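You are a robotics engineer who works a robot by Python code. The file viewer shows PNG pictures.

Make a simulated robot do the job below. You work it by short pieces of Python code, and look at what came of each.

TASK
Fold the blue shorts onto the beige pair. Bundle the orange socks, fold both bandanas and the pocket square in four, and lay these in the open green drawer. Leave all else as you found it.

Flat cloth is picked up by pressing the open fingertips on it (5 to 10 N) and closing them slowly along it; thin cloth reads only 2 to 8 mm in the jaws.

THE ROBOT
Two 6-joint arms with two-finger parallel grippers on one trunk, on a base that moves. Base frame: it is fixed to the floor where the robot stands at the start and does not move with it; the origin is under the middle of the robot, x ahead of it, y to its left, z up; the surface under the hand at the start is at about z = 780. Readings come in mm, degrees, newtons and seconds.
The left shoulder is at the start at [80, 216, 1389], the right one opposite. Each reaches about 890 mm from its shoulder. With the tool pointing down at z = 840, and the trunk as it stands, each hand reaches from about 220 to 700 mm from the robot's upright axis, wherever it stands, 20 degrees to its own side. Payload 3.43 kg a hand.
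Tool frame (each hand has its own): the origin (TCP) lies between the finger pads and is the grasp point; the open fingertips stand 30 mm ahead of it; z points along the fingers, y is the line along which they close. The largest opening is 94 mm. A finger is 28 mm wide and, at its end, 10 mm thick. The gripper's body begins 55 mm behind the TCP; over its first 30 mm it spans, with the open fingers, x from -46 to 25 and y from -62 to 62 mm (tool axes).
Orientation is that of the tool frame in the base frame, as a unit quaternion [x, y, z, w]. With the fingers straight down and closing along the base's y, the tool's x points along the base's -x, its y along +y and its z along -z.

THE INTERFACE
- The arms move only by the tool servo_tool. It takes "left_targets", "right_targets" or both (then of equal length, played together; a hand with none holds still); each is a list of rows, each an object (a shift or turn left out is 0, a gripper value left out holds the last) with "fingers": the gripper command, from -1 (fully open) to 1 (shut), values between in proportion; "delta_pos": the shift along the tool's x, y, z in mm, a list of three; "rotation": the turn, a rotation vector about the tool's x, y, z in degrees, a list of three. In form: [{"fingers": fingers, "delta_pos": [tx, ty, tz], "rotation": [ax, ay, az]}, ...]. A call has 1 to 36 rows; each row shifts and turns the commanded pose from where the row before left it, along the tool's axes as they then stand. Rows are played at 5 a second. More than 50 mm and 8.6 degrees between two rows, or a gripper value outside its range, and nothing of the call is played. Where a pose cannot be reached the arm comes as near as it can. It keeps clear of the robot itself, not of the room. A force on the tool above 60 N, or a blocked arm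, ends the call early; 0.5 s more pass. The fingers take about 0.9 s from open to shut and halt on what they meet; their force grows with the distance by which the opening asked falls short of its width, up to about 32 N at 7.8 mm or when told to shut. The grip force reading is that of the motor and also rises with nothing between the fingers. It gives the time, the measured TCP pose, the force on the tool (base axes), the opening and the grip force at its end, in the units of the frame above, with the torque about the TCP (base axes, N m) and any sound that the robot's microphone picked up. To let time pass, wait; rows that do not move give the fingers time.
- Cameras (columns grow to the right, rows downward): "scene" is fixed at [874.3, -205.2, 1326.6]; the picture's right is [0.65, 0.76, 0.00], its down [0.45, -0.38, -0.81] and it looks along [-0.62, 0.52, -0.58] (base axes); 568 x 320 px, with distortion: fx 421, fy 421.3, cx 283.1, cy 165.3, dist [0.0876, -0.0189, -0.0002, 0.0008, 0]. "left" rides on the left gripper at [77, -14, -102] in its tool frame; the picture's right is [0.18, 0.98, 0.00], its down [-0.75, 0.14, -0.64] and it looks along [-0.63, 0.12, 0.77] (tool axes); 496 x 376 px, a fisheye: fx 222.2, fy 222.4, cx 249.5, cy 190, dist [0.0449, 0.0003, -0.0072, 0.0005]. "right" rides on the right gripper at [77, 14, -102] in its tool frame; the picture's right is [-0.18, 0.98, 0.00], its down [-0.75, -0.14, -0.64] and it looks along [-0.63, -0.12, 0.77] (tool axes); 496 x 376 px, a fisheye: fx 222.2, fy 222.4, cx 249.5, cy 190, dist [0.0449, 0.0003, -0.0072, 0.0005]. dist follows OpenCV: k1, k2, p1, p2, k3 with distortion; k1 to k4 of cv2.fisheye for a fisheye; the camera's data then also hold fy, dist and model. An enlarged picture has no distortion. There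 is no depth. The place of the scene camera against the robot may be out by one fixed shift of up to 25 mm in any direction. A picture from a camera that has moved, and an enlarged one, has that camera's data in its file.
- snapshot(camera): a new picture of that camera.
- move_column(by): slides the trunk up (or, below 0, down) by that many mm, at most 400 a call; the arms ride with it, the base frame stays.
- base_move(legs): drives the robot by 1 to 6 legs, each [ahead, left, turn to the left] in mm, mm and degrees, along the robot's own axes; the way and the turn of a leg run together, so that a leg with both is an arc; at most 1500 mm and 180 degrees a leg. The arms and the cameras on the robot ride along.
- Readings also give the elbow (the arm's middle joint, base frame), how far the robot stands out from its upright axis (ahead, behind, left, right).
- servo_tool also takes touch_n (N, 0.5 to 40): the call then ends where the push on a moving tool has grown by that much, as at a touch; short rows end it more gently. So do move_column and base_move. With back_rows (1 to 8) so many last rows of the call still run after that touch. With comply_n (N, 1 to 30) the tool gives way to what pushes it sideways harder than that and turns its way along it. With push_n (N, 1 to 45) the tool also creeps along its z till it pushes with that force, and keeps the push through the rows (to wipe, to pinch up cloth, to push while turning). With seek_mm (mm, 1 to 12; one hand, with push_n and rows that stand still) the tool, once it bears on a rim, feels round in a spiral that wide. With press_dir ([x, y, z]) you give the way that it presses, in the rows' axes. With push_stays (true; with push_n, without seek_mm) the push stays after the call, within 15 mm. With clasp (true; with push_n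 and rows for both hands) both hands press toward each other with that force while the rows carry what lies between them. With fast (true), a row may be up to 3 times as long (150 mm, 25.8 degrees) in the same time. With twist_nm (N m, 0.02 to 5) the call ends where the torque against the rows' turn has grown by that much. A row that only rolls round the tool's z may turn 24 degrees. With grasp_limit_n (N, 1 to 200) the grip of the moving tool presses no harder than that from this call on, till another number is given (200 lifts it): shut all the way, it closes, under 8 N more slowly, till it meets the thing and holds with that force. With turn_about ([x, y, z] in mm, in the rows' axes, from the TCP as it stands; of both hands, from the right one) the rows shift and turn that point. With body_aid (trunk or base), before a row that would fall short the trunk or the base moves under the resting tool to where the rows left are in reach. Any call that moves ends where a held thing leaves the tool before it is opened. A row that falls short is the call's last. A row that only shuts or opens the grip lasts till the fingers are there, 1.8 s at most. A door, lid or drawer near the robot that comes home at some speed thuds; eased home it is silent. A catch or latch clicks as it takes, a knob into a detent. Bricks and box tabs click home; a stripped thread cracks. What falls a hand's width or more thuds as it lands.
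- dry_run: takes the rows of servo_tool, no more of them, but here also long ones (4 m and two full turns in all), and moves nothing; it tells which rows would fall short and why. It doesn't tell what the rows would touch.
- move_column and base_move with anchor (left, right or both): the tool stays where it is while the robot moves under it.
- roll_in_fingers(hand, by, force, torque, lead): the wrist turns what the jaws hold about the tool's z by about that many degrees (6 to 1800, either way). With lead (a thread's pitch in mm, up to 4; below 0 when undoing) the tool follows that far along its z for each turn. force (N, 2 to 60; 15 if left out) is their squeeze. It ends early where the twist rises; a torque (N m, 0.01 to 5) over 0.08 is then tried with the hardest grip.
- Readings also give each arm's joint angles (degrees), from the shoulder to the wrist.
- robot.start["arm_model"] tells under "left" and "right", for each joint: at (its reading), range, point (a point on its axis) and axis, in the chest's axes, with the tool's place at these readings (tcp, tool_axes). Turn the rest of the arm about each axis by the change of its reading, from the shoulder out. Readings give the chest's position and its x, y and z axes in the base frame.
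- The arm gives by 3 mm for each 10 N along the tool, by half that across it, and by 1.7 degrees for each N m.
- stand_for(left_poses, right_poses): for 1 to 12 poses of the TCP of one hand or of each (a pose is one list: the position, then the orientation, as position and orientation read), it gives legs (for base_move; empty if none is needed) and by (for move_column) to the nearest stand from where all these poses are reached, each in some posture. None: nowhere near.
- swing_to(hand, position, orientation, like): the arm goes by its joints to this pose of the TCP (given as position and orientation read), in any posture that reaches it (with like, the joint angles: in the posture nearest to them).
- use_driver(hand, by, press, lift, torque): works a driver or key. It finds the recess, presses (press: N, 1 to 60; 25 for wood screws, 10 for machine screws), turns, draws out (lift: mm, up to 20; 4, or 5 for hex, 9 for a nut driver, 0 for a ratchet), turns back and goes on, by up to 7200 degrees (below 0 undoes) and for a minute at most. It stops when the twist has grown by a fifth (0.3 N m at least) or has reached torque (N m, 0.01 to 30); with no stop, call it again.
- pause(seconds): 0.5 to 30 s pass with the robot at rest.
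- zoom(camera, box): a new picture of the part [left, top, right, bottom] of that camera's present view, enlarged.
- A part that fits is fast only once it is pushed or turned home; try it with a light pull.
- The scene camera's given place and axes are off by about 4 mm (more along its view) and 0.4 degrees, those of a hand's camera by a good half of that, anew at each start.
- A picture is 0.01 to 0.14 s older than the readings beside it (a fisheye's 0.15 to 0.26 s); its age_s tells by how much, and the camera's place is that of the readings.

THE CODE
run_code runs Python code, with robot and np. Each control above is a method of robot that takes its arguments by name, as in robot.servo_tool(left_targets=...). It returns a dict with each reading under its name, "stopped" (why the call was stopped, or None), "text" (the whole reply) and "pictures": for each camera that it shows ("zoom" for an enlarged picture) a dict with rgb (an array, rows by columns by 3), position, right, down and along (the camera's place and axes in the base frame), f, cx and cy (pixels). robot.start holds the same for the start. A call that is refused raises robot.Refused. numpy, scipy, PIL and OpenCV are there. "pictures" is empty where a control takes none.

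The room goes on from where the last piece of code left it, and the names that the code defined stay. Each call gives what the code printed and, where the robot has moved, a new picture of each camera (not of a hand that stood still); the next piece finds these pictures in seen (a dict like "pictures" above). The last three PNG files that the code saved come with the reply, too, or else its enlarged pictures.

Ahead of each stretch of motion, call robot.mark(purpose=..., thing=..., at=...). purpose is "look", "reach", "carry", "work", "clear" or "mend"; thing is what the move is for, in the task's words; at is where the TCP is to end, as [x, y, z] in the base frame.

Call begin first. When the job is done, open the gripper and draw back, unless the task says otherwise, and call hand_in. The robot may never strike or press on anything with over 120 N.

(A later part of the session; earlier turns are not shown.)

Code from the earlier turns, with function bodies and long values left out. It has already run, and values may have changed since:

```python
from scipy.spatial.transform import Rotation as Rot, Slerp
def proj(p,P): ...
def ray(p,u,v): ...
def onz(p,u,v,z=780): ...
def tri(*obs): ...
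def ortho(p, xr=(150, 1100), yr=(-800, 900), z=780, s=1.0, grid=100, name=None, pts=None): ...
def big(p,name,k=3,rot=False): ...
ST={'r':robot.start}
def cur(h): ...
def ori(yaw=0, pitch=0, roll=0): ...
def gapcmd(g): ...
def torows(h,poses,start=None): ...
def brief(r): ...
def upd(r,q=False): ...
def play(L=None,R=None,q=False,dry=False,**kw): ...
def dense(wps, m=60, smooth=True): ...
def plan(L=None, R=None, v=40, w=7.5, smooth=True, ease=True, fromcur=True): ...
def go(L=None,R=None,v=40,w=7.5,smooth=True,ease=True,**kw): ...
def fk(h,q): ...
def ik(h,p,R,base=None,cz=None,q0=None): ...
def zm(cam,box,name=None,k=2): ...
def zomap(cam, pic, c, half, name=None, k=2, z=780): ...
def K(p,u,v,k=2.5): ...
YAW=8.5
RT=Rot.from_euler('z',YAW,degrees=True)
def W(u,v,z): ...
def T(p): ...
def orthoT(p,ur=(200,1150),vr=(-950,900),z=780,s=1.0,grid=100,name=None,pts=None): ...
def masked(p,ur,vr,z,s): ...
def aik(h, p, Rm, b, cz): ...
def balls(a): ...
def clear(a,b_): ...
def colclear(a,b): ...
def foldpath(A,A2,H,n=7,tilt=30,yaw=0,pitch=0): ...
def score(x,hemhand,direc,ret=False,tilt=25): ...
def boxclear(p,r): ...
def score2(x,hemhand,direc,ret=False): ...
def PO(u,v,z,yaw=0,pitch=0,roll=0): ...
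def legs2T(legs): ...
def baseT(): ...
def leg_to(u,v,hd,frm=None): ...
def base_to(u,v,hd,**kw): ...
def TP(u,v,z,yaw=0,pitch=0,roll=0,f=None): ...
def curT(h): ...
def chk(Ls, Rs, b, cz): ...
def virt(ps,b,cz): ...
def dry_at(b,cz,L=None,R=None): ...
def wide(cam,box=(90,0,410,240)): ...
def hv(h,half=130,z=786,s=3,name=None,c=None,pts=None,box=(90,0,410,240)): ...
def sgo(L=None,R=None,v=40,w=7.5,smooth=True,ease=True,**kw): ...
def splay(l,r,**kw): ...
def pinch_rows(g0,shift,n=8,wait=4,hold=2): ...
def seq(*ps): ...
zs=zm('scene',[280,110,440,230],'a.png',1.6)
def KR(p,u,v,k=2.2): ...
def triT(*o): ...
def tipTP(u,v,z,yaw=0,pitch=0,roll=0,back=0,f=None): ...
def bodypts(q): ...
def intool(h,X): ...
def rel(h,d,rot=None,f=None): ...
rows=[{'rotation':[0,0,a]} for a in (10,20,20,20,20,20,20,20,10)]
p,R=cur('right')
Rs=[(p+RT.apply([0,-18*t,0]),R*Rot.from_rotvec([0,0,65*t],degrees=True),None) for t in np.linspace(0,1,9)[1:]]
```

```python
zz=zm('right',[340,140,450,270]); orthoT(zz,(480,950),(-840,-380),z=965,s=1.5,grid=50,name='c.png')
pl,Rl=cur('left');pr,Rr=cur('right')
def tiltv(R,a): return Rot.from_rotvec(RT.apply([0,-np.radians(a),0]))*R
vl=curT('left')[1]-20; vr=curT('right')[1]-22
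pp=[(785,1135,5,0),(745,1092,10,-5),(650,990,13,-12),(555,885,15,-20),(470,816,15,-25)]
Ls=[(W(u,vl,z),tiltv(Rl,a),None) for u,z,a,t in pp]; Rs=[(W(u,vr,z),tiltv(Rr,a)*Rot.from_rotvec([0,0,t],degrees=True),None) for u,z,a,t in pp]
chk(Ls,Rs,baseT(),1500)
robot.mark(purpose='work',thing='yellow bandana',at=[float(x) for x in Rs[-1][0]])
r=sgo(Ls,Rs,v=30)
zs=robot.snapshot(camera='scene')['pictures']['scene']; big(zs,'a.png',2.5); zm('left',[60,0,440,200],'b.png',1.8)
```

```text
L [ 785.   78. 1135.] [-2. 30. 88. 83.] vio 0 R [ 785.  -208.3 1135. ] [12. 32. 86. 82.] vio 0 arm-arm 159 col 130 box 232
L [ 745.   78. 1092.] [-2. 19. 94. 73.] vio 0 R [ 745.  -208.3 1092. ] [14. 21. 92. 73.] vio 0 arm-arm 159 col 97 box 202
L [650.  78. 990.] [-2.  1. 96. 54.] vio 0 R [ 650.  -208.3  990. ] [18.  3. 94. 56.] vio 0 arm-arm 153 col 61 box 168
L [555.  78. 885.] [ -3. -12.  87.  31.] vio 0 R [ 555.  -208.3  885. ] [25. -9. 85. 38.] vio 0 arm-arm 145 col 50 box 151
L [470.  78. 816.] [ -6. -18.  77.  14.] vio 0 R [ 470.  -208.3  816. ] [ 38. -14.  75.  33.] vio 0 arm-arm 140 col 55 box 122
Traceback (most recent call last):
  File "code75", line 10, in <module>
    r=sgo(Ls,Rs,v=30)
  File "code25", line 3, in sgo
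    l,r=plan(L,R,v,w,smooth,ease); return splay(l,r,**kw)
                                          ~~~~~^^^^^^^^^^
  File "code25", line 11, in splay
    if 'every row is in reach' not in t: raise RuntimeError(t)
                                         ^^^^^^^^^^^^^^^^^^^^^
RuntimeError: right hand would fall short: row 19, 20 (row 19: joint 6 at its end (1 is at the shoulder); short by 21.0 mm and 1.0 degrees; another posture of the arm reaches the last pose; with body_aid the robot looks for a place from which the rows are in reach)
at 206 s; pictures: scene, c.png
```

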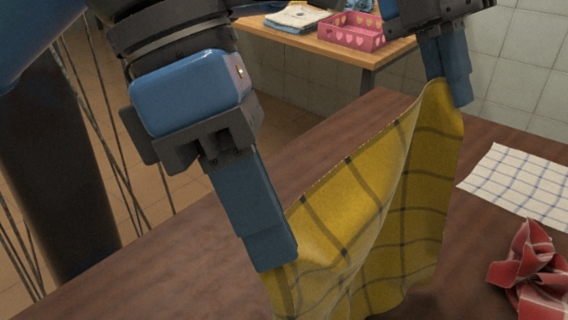

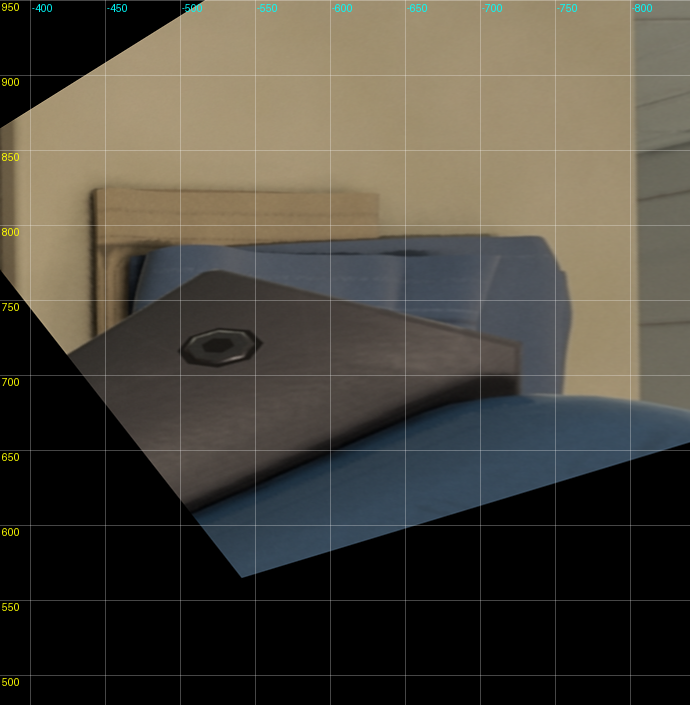

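```python
pp=[(785,1135,3,0,819),(745,1092,6,-5,0),(650,990,8,-14,0),(560,888,8,-28,0),(478,817,6,-42,0)]
Ls=[(W(u,vl,z),tiltv(Rl,a),None) for u,z,a,t,_ in pp]; Rs=[(W(u,vr,z),tiltv(Rr,a)*Rot.from_rotvec([0,0,t],degrees=True),None) for u,z,a,t,_ in pp]
r=sgo(Ls,Rs,v=30)
zs=robot.snapshot(camera='scene')['pictures']['scene']; big(zs,'a.png',2.5); zm('left',[60,0,440,200],'b.png',1.8)
```

```text
t=213.1 stopped=None
 left: p=[460.4, 149.2, 816.4] q=[0.608, 0.728, 0.19, 0.253] F=[1.7, -0.8, -1.4] gap=5.4 gf=22.4 j=[-4.5, -21.9, 0.0, 86.6, 9.0, -28.3, -90.3]
 right: p=[502.4, -136.5, 817.9] q=[0.636, 0.706, 0.24, 0.198] F=[2.5, 0.6, 2.3] gap=1.9 gf=8.4 j=[-31.8, -18.2, 0.0, 84.7, -29.9, -38.6, 143.3]
 base=[120.4, -82.4, 8.6] chest=[120.2, -81.5, 1499.6]
 left joints allow a turn about the tool's z of: [80.0, -260.0] | right joints allow a turn about the tool's z of: [30.0, -310.0]
at 214 s; pictures: scene, right, left, a.png, b.png
```

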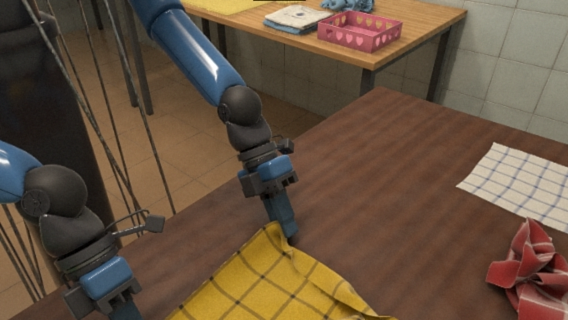

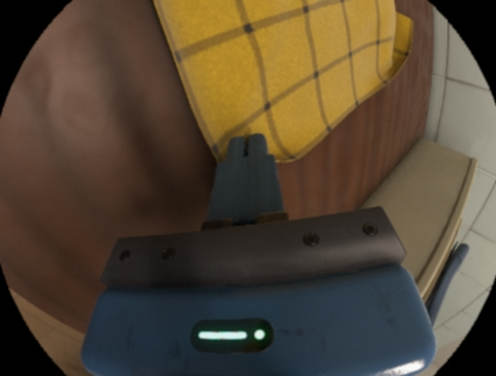

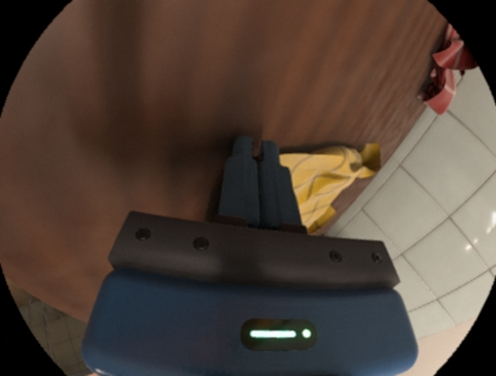

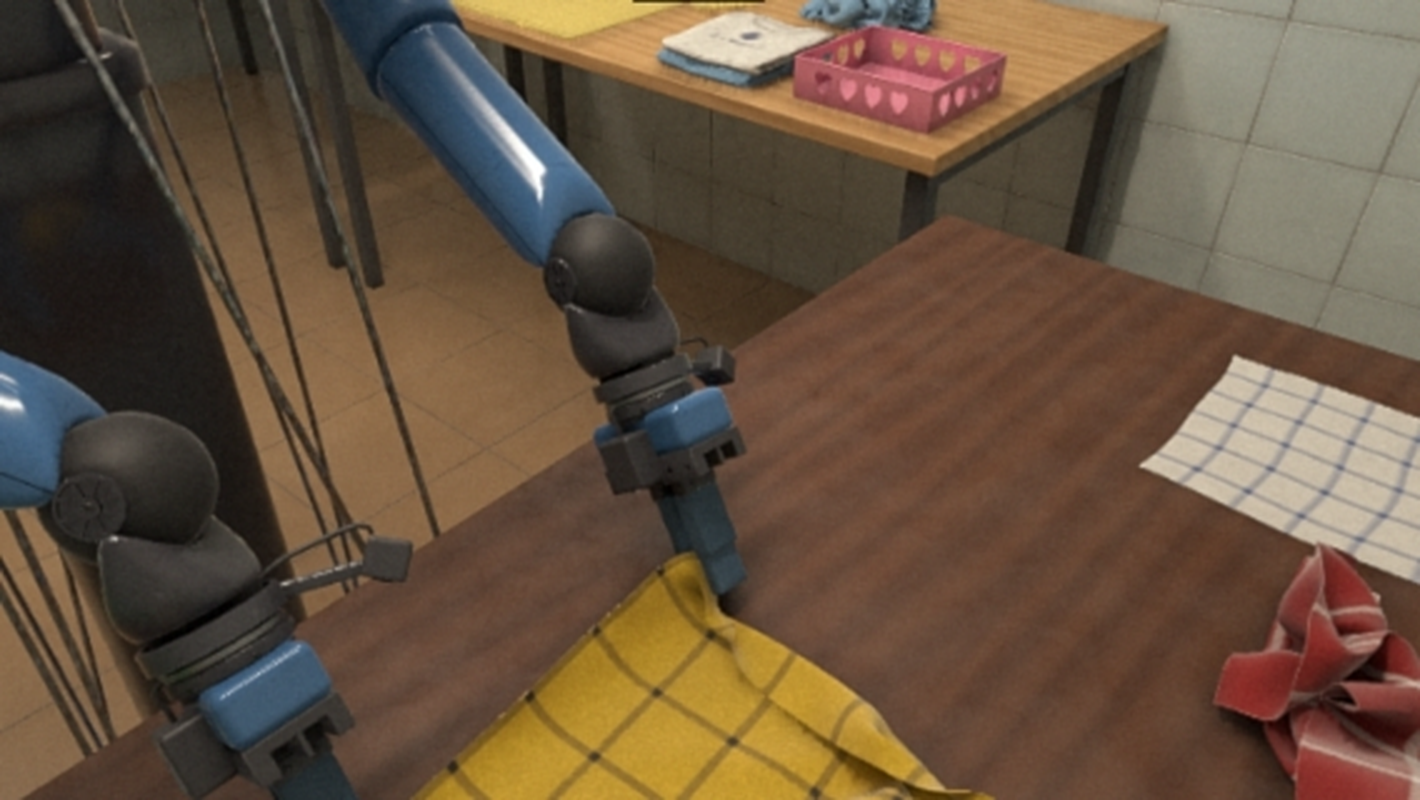

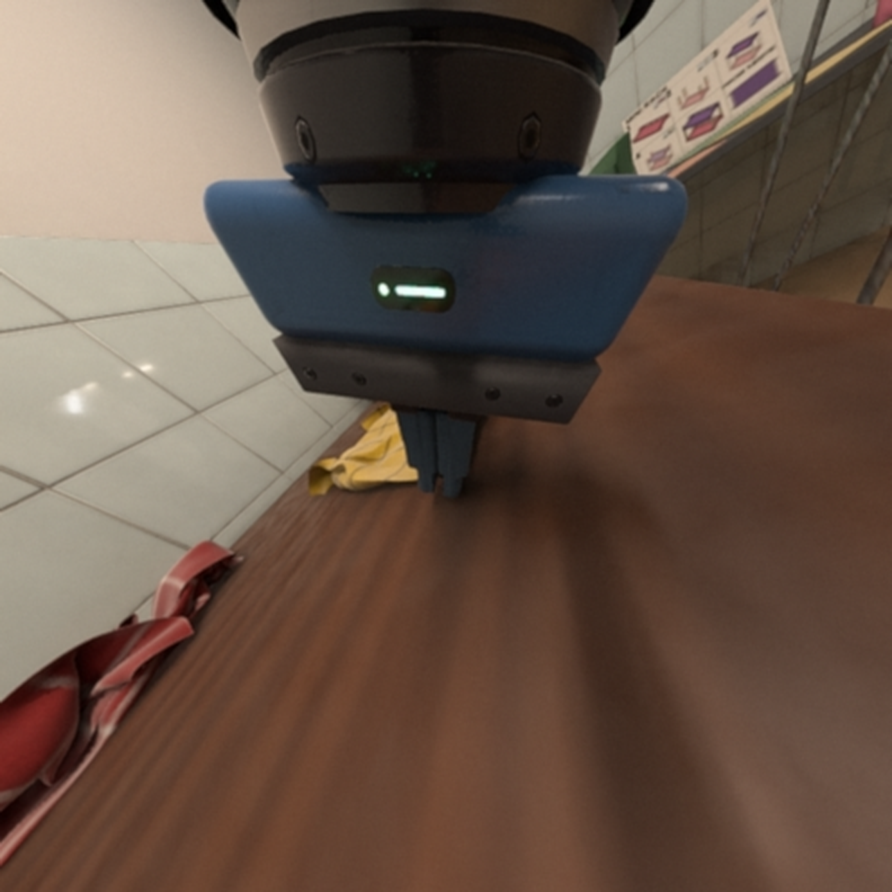

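```python
zz=zm('right',[100,0,496,130]); big(zz,'a.png',2,True); orthoT(zz,(420,880),(-280,160),z=783,s=2,grid=50,name='b.png')
zm('left',[270,120,400,240],'c.png',2)
```

```text
at 217 s; pictures: a.png, b.png, c.png
```

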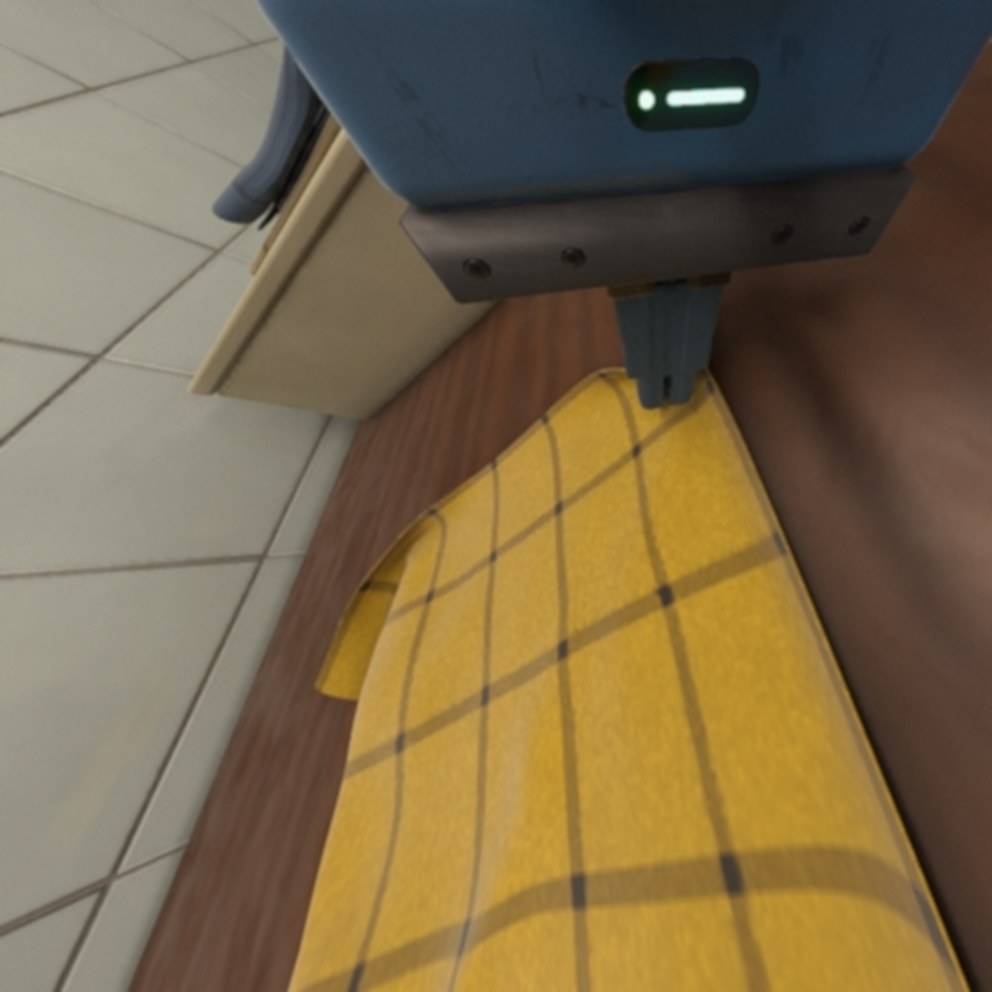

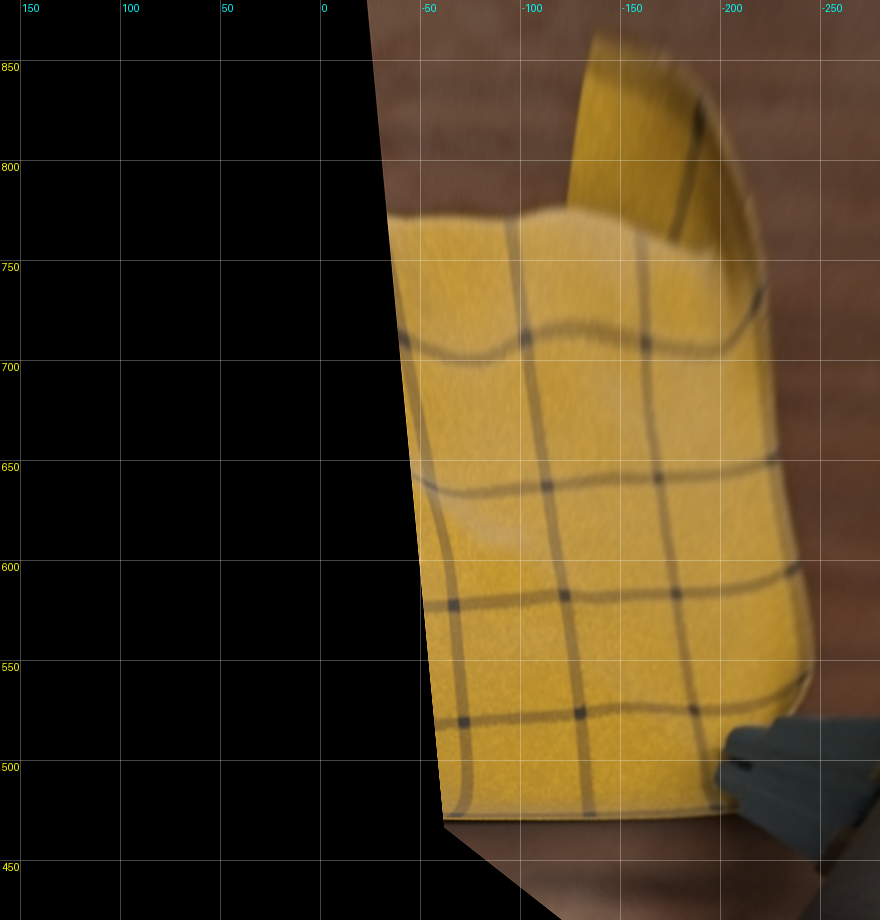

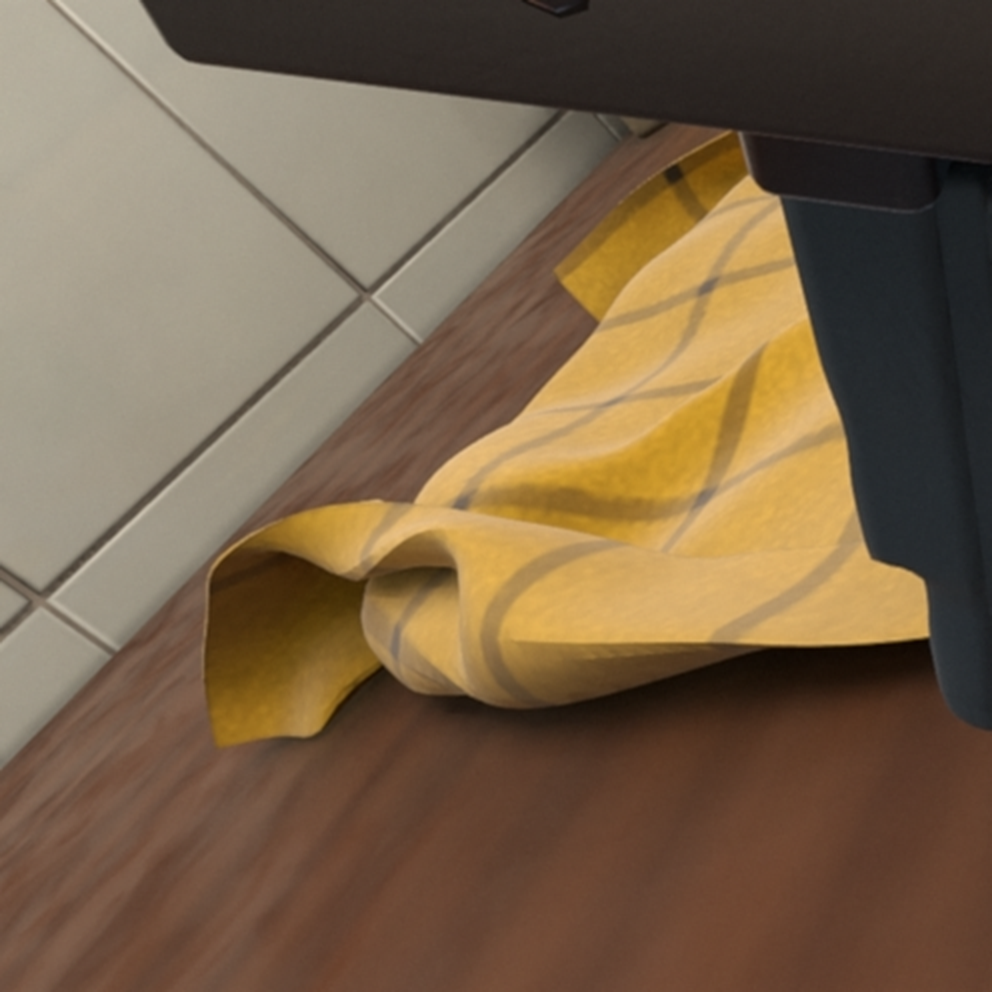

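```python
robot.mark(purpose='clear',thing='yellow bandana',at=[float(x) for x in W(600,-230,960)])
g=gapcmd(24)
pl,Rl=cur('left');pr,Rr=cur('right')
play([(pl+RT.apply([0,0,z]),Rl,g) for z in(2,4,4)],[(pr+RT.apply([-2*k,-4*k,1.5*k]),Rr,g) for k in(1,2,3)],q=True)
pl,Rl=cur('left');pr,Rr=cur('right')
Ls=[(pl+RT.apply([-25,22,14]),Rl,None),(pl+RT.apply([-5,35,80]),ori(YAW-65,8,20),gapcmd(60)),TP(610,90,975,yaw=-25,pitch=8)]
Rs=[(pr+RT.apply([-20,-28,14]),Rr,None),(pr+RT.apply([0,-30,80]),ori(YAW-65,0,20),gapcmd(60)),TP(610,-230,975,yaw=10,pitch=8)]
r=sgo(Ls,Rs,v=32)
zl_=zm('left',[60,0,440,200]); zr_=zm('right',[60,0,440,200])
orthoT(zl_,(420,880),(-300,180),z=783,s=2,grid=50,name='a.png');orthoT(zr_,(420,880),(-300,180),z=783,s=2,grid=50,name='b.png')
```

```text
t=222.5 stopped=None
 left: p=[590.9, 178.2, 975.4] q=[0.145, 0.987, -0.01, 0.067] F=[1.8, -0.7, -0.1] gap=59.4 gf=0.1 j=[-2.4, 7.1, 0.0, 95.6, 3.1, -95.5, -22.4]
 right: p=[636.4, -138.3, 975.7] q=[-0.159, 0.985, 0.012, 0.069] F=[2.4, -0.8, 1.7] gap=59.7 gf=0.1 j=[-11.2, 7.5, 0.0, 95.2, -0.1, -94.7, 1.3]
 base=[120.4, -82.4, 8.6] chest=[119.8, -81.7, 1499.6]
 left joints allow a turn about the tool's z of: [150.0, -190.0] | right joints allow a turn about the tool's z of: [170.0, -170.0]
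at 223 s; pictures: scene, right, left, a.png, b.png
```

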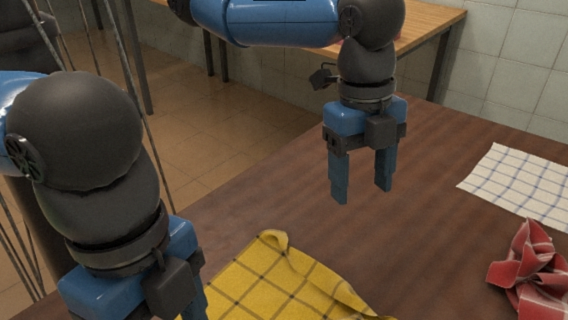

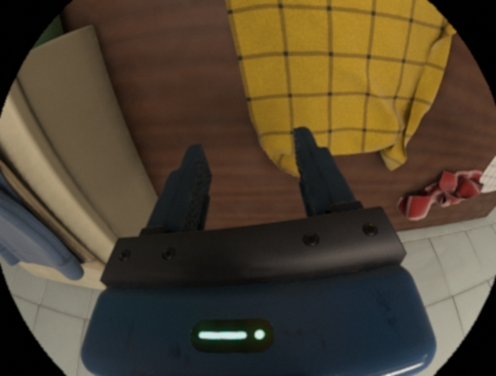

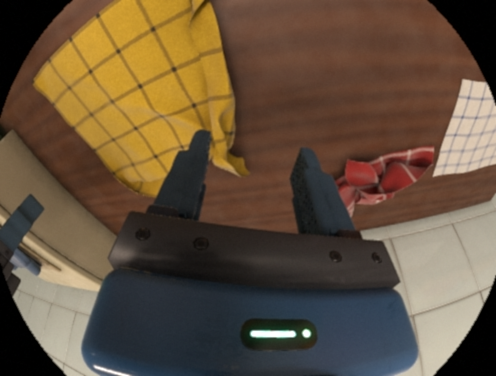

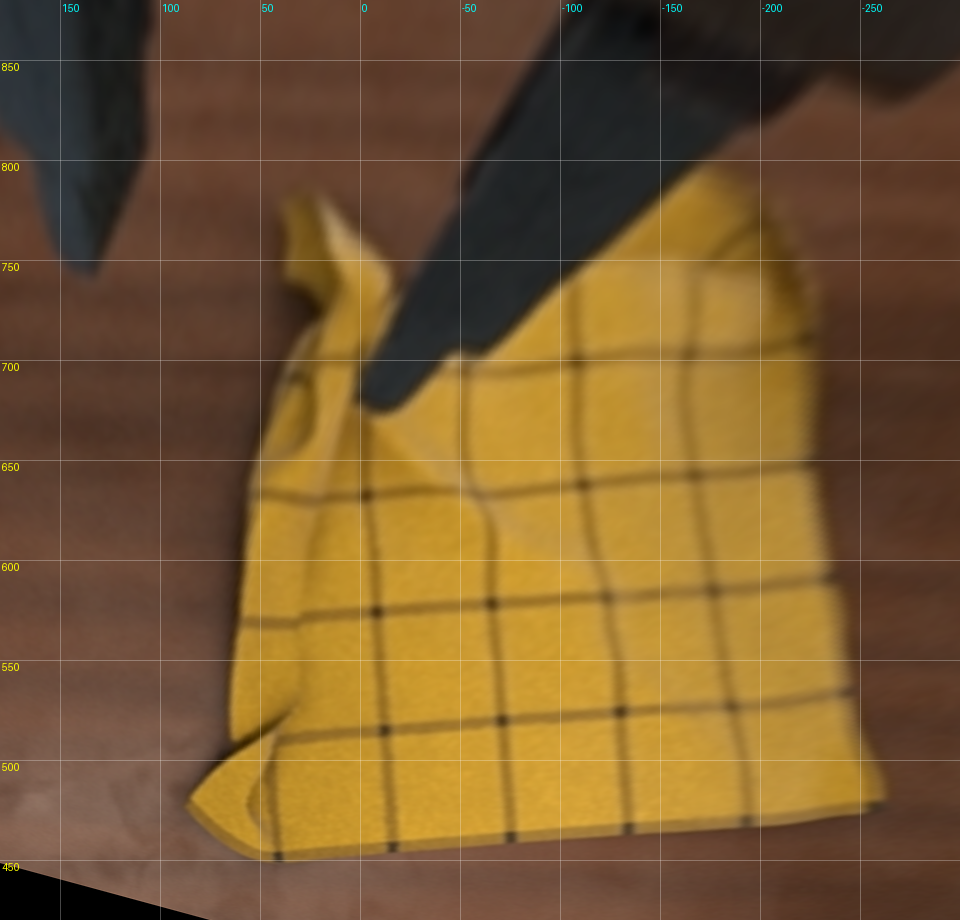

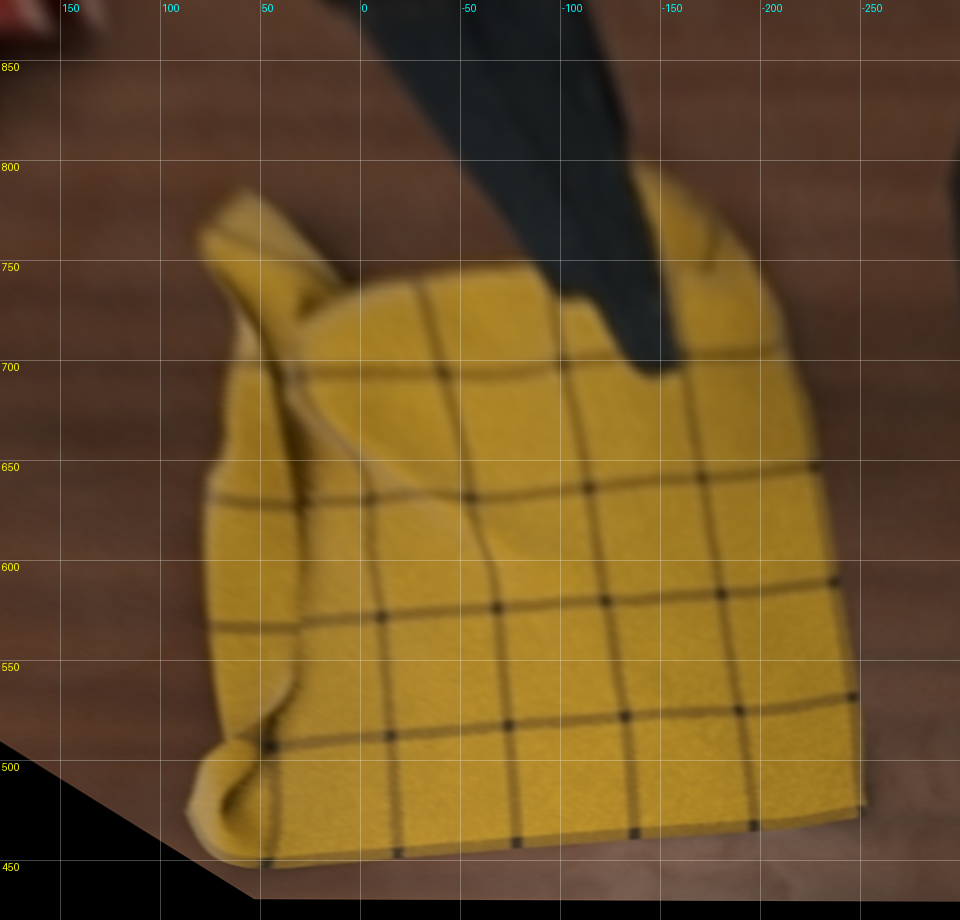

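```python
A1=zm('left',[170,90,270,190],'a.png',2); B1=zm('right',[250,110,420,190],'b.png',2.4); zm('scene',[230,215,410,320],'c.png',2)
```

```text
at 223 s; pictures: a.png, b.png, c.png
```

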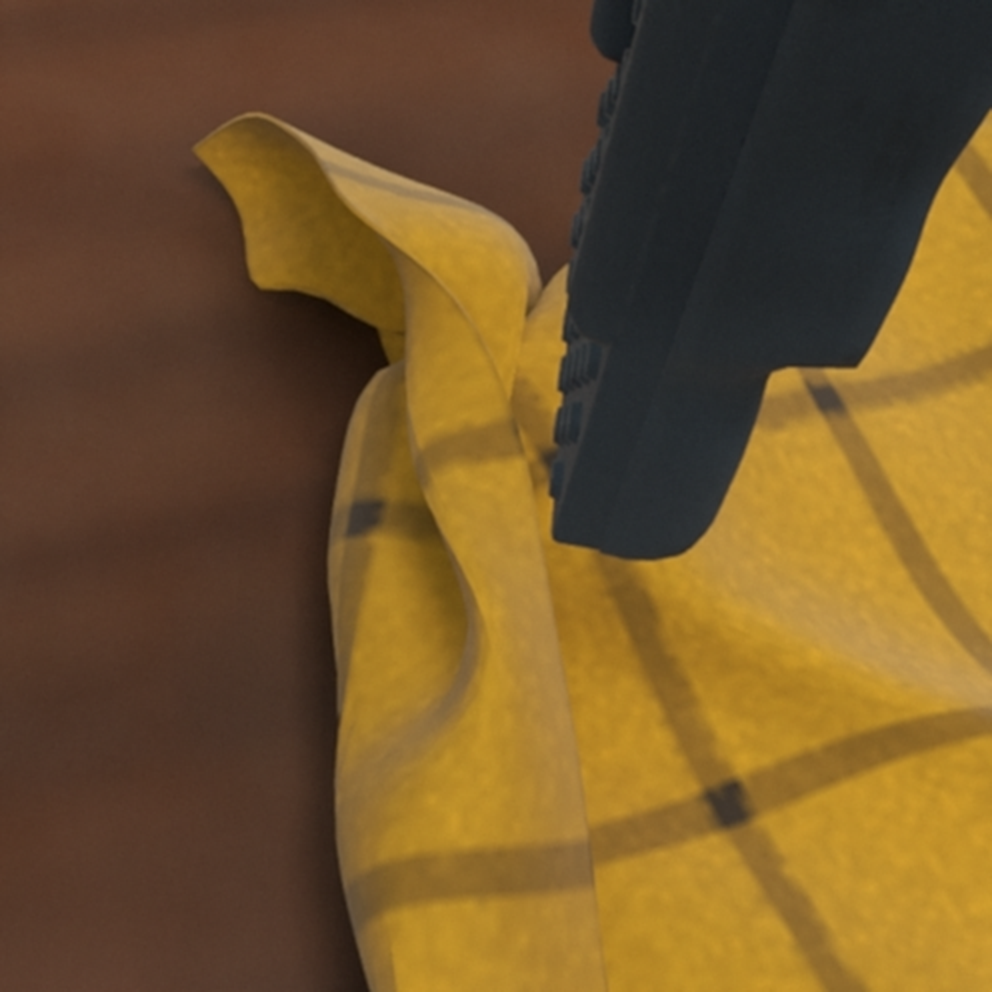

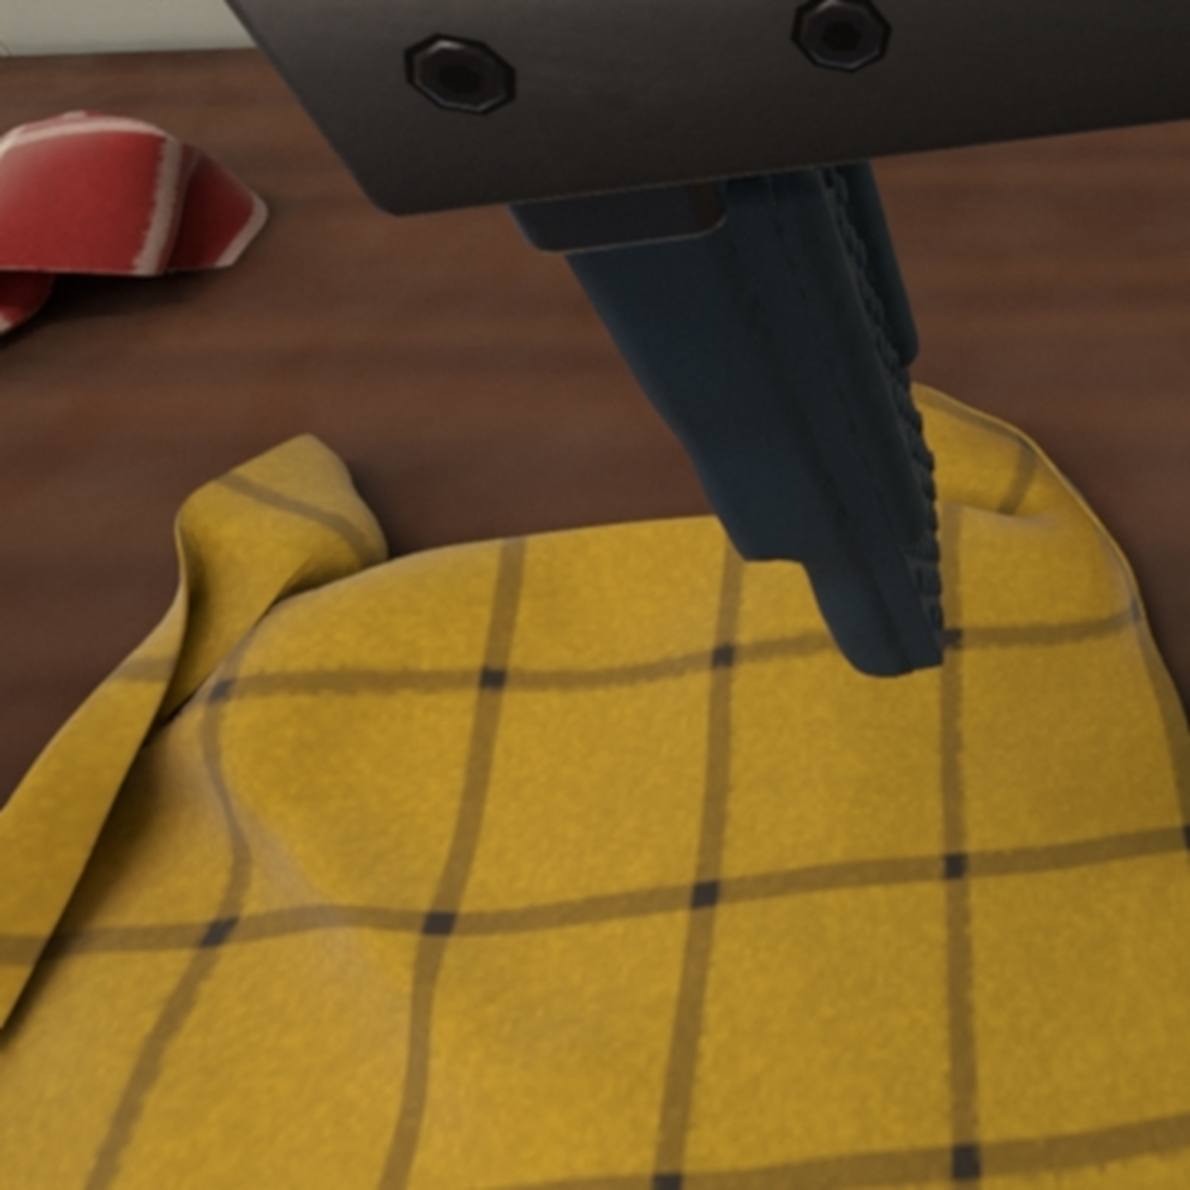

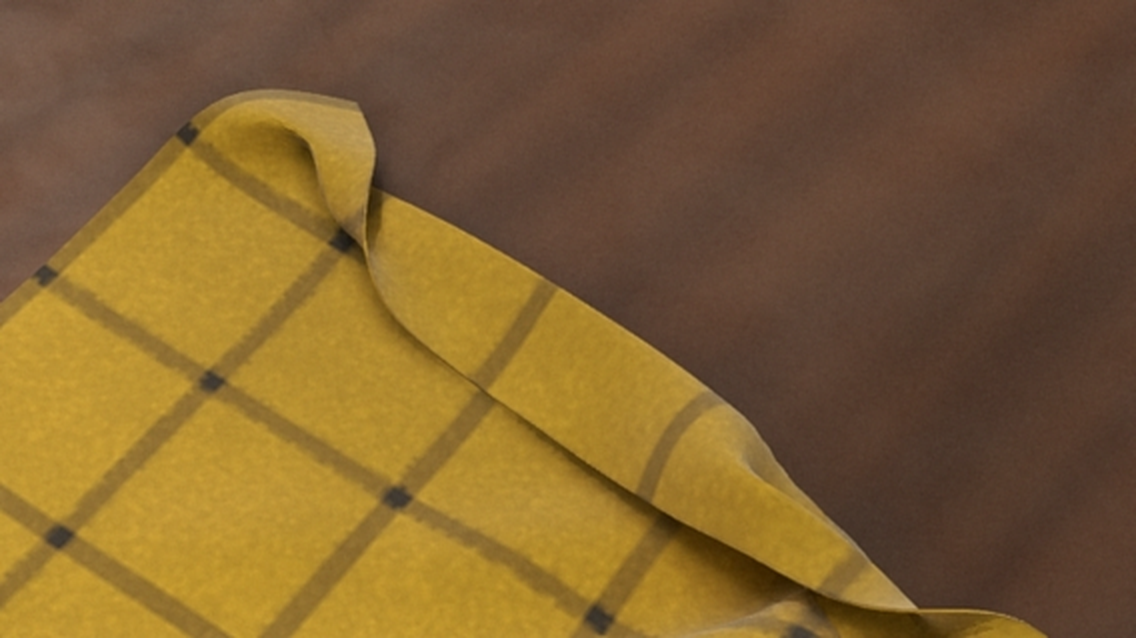

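```python
robot.mark(purpose='reach',thing='yellow bandana',at=[float(x) for x in W(750,-175,880)])
upd(robot.move_column(by=-80),q=True)
r=sgo([TP(735,60,905,yaw=-25,pitch=14)],[TP(750,-175,905,yaw=15,pitch=16)],v=32,q=True)
PA=dict(left=robot.snapshot(camera='left')['pictures']['left'],right=robot.snapshot(camera='right')['pictures']['right'])
A2=zomap('left',PA['left'],W(755,25,800),50,'a.png',2); B2=zomap('right',PA['right'],W(780,-165,800),55,'b.png',2)
A2r=zomap('right',PA['right'],W(755,25,800),50,'c.png',2); B2l=zomap('left',PA['left'],W(780,-165,800),55)
```

```text
at 226 s; pictures: scene, right, left, a.png, b.png, c.png
```

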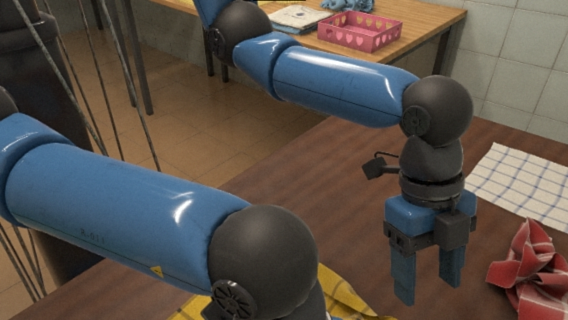

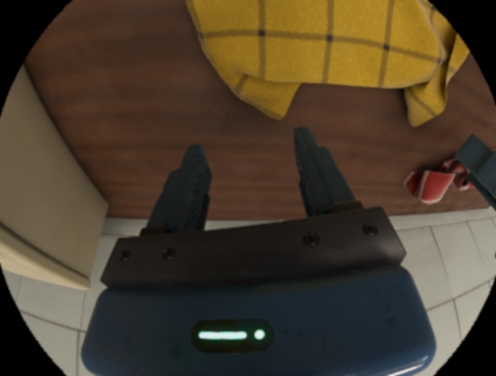

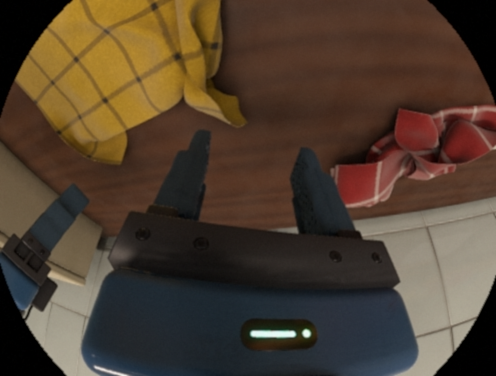

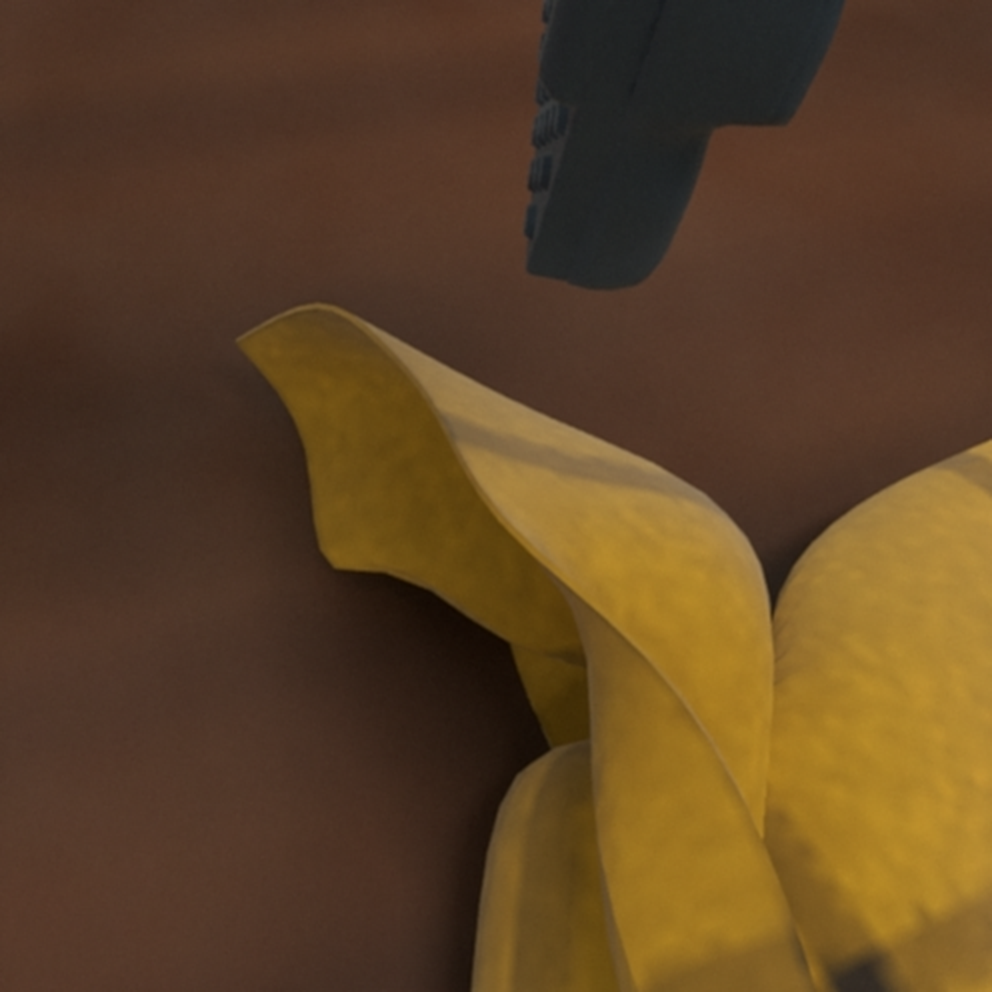

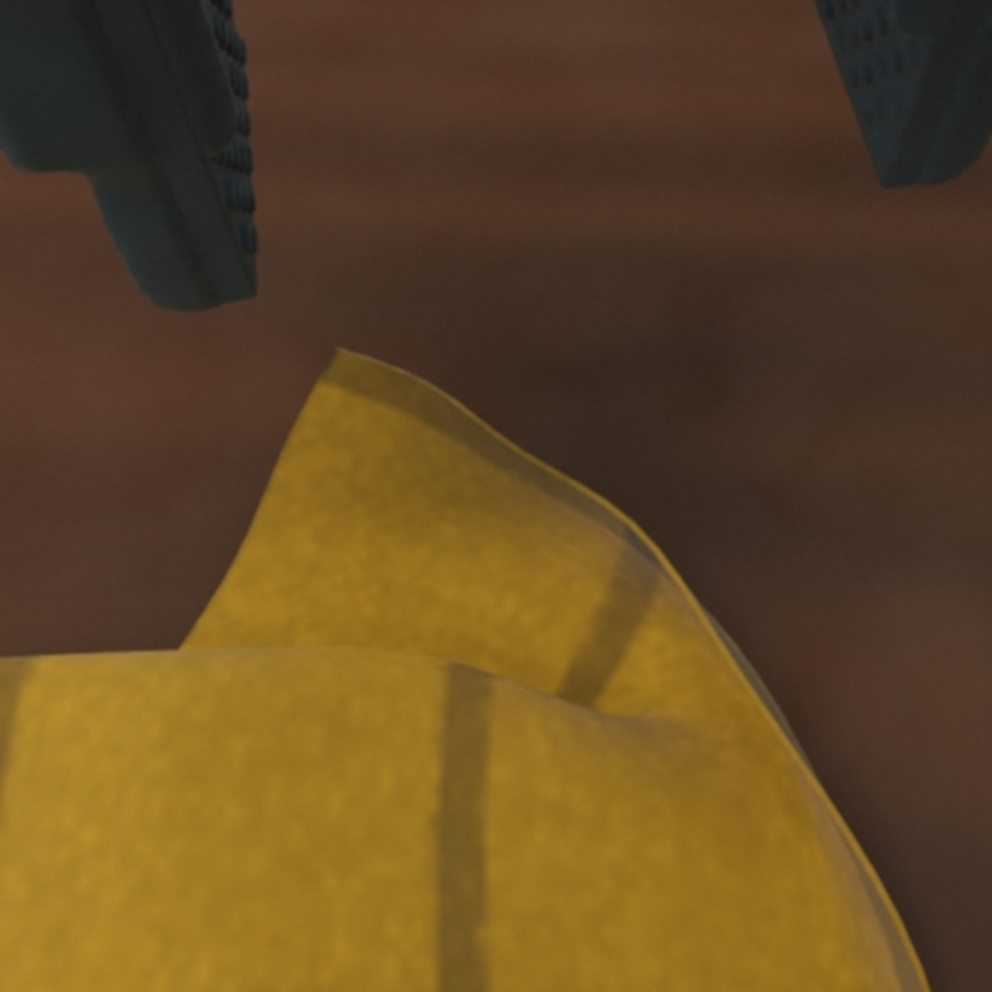

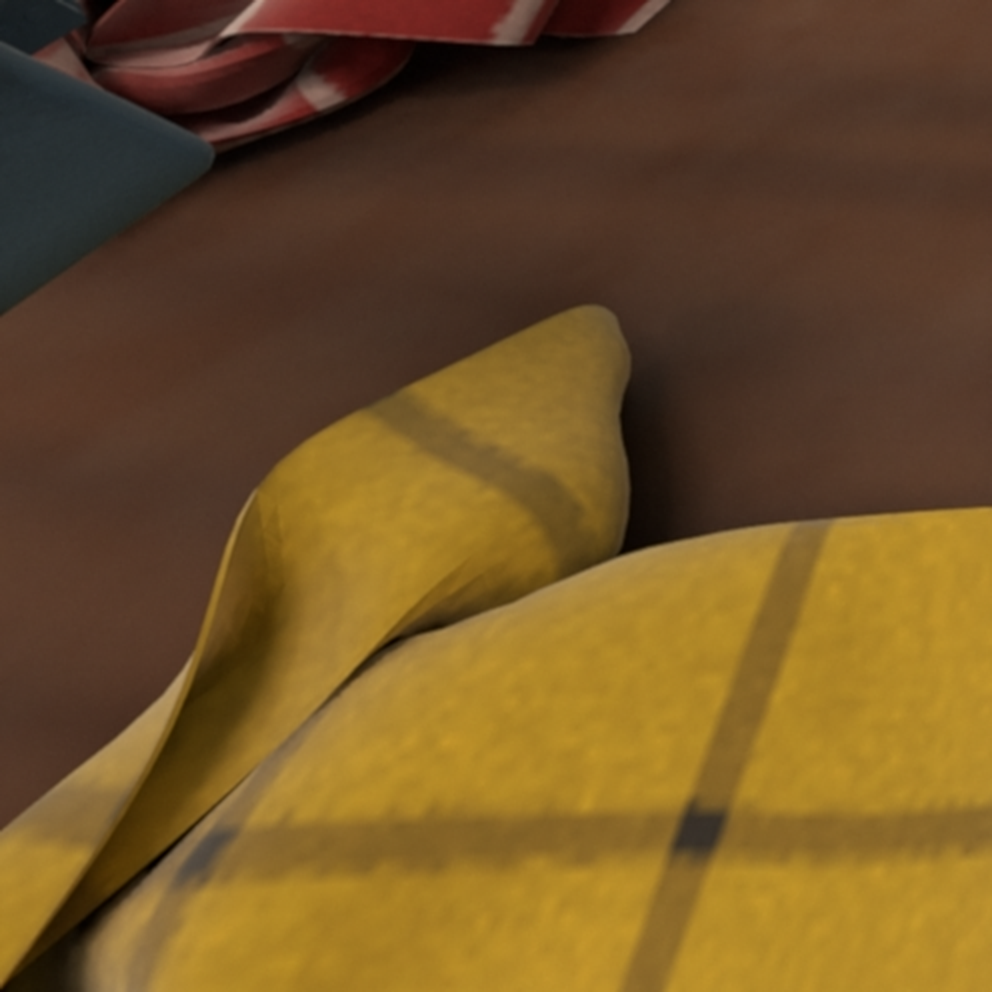

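```python
big(B2l,'a.png',2,True)
for n,a,b in(('Lcorner',(194,151),(236,342)),('Lfaredge',(258,288),(333,568)),('Lstripe',(325,165),(447,422)),('Ltop',(255,115),(320,304))):
    print(n,triT(KR(A1,*a,2),KR(A2,*b,2)))
print('Lstripe x',triT(KR(A2,447,422,2),KR(A2r,383,400,2)))
print('Rstripe',triT(KR(B1,1028,447,2.4),KR(B2,643,545,2)))
for z in(783,795,810): print(z,T(onz(*KR(B2,338,348,2),z)))
```

```text
Lcorner (array([779.2,  40.3, 781.9]), array([0.5, 0.5]))
Lfaredge (array([745.1,  36.7, 779.6]), array([0.3, 0.3]))
Lstripe (array([738.9,  28.4, 817.1]), array([0.3, 0.3]))
Ltop (array([773.3,  30.4, 795.2]), array([0.8, 0.8]))
Lstripe x (array([733.4,  31.2, 823.6]), array([1.3, 1.3]))
Rstripe (array([ 754. , -179.7,  801.4]), array([0., 0.]))
783 [ 796.4 -127.6  783. ]
795 [ 787.4 -131.2  795. ]
810 [ 776.1 -135.6  810. ]
at 226 s; pictures: a.png
```

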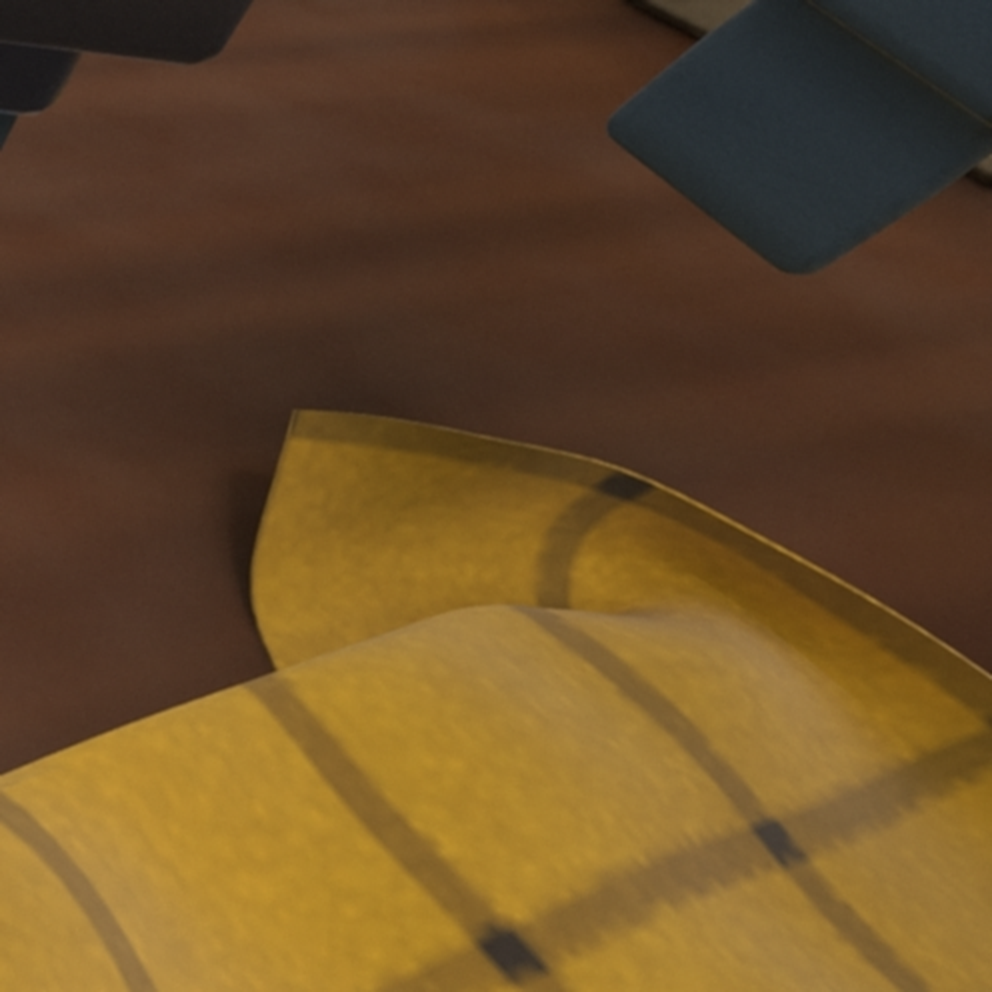

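```python
CR,res=triT(KR(B2,338,348,2),KR(B2l,295,410,2)); print(CR,res)
robot.mark(purpose='reach',thing='yellow bandana',at=[float(x) for x in W(775,-137,813)])
upd(robot.move_column(by=-145,anchor='both'),q=True); print(ST['r']['chest position'],curT('left'),curT('right'))
d=np.array([0.78,0.62]); c=CR[:2]-11*d+np.array([-4,2])
print(c)
g=gapcmd(40)
Ls=[TP(765,38,865,yaw=0,pitch=6,f=g),TP(769,36,835,yaw=6,pitch=2),TP(769,36,813,yaw=6,pitch=2)]
Rs=[TP(c[0]-3,c[1]-5,865,yaw=-38,pitch=4,f=g),TP(c[0],c[1],835,yaw=-51),TP(c[0],c[1],813,yaw=-51)]
chk(Ls,Rs,baseT(),ST['r']['chest position'][2])
```

```text
[ 779.8 -134.4  806.5] [0.8 0.8]
[120.8, -81.4, 1276.8] [734.8  60.5 905.4] [ 749.7 -174.7  905.8]
[ 767.22 -139.22]
L [765.  38. 865.] [ -8.  43.  64. 101.] vio 0 R [ 764.2 -144.2  865. ] [ 17.  49.  53. 100.] vio 0 arm-arm 40 col 168 box 144
L [769.  36. 835.] [-8. 46. 54. 98.] vio 0 R [ 767.2 -139.2  835. ] [17. 52. 43. 95.] vio 0 arm-arm 24 col 177 box 147
L [769.  36. 813.] [-8. 46. 50. 94.] vio 0 R [ 767.2 -139.2  813. ] [17. 52. 38. 90.] vio 0 arm-arm 24 col 178 box 148
at 228 s; pictures: scene
```

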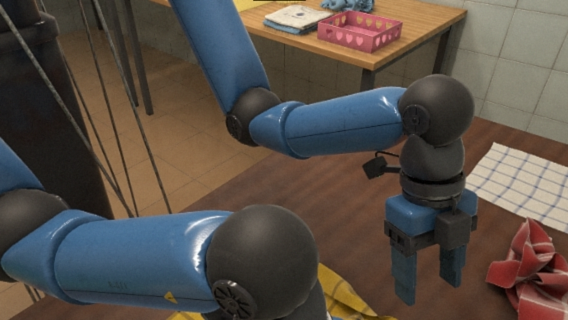

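```python
Ls=[TP(765,38,868,yaw=0,pitch=6,f=gapcmd(38)),TP(769,37,842,yaw=6,pitch=2),TP(769,37,813,yaw=6,pitch=2)]
Rs=[TP(768,-145,870,yaw=85,roll=-4,f=gapcmd(30)),TP(773,-137,845,yaw=105),TP(773,-137,817,yaw=105)]
r=sgo(Ls,Rs,v=22)
zm('left',[190,80,320,210],'a.png',1.8); zm('right',[180,80,310,210],'b.png',1.8)
```

```text
t=231.9 stopped=None
 left: p=[754.8, 150.2, 811.9] q=[-0.124, 0.992, 0.002, 0.017] F=[1.7, 0.1, 0.5] gap=37.5 gf=0.1 j=[-8.0, 39.9, 0.0, 55.8, -0.5, -93.7, 13.7]
 right: p=[784.3, -21.2, 815.3] q=[0.835, -0.55, 0.0, -0.001] F=[0.8, -0.3, 1.6] gap=29.7 gf=0.1 j=[-16.8, 48.0, 0.0, 41.2, 0.1, -89.1, -88.0]
 base=[120.4, -82.4, 8.6] chest=[120.5, -81.4, 1276.9]
 left joints allow a turn about the tool's z of: [180.0, -150.0] | right joints allow a turn about the tool's z of: [260.0, -80.0]
at 232 s; pictures: scene, right, left, a.png, b.png
```

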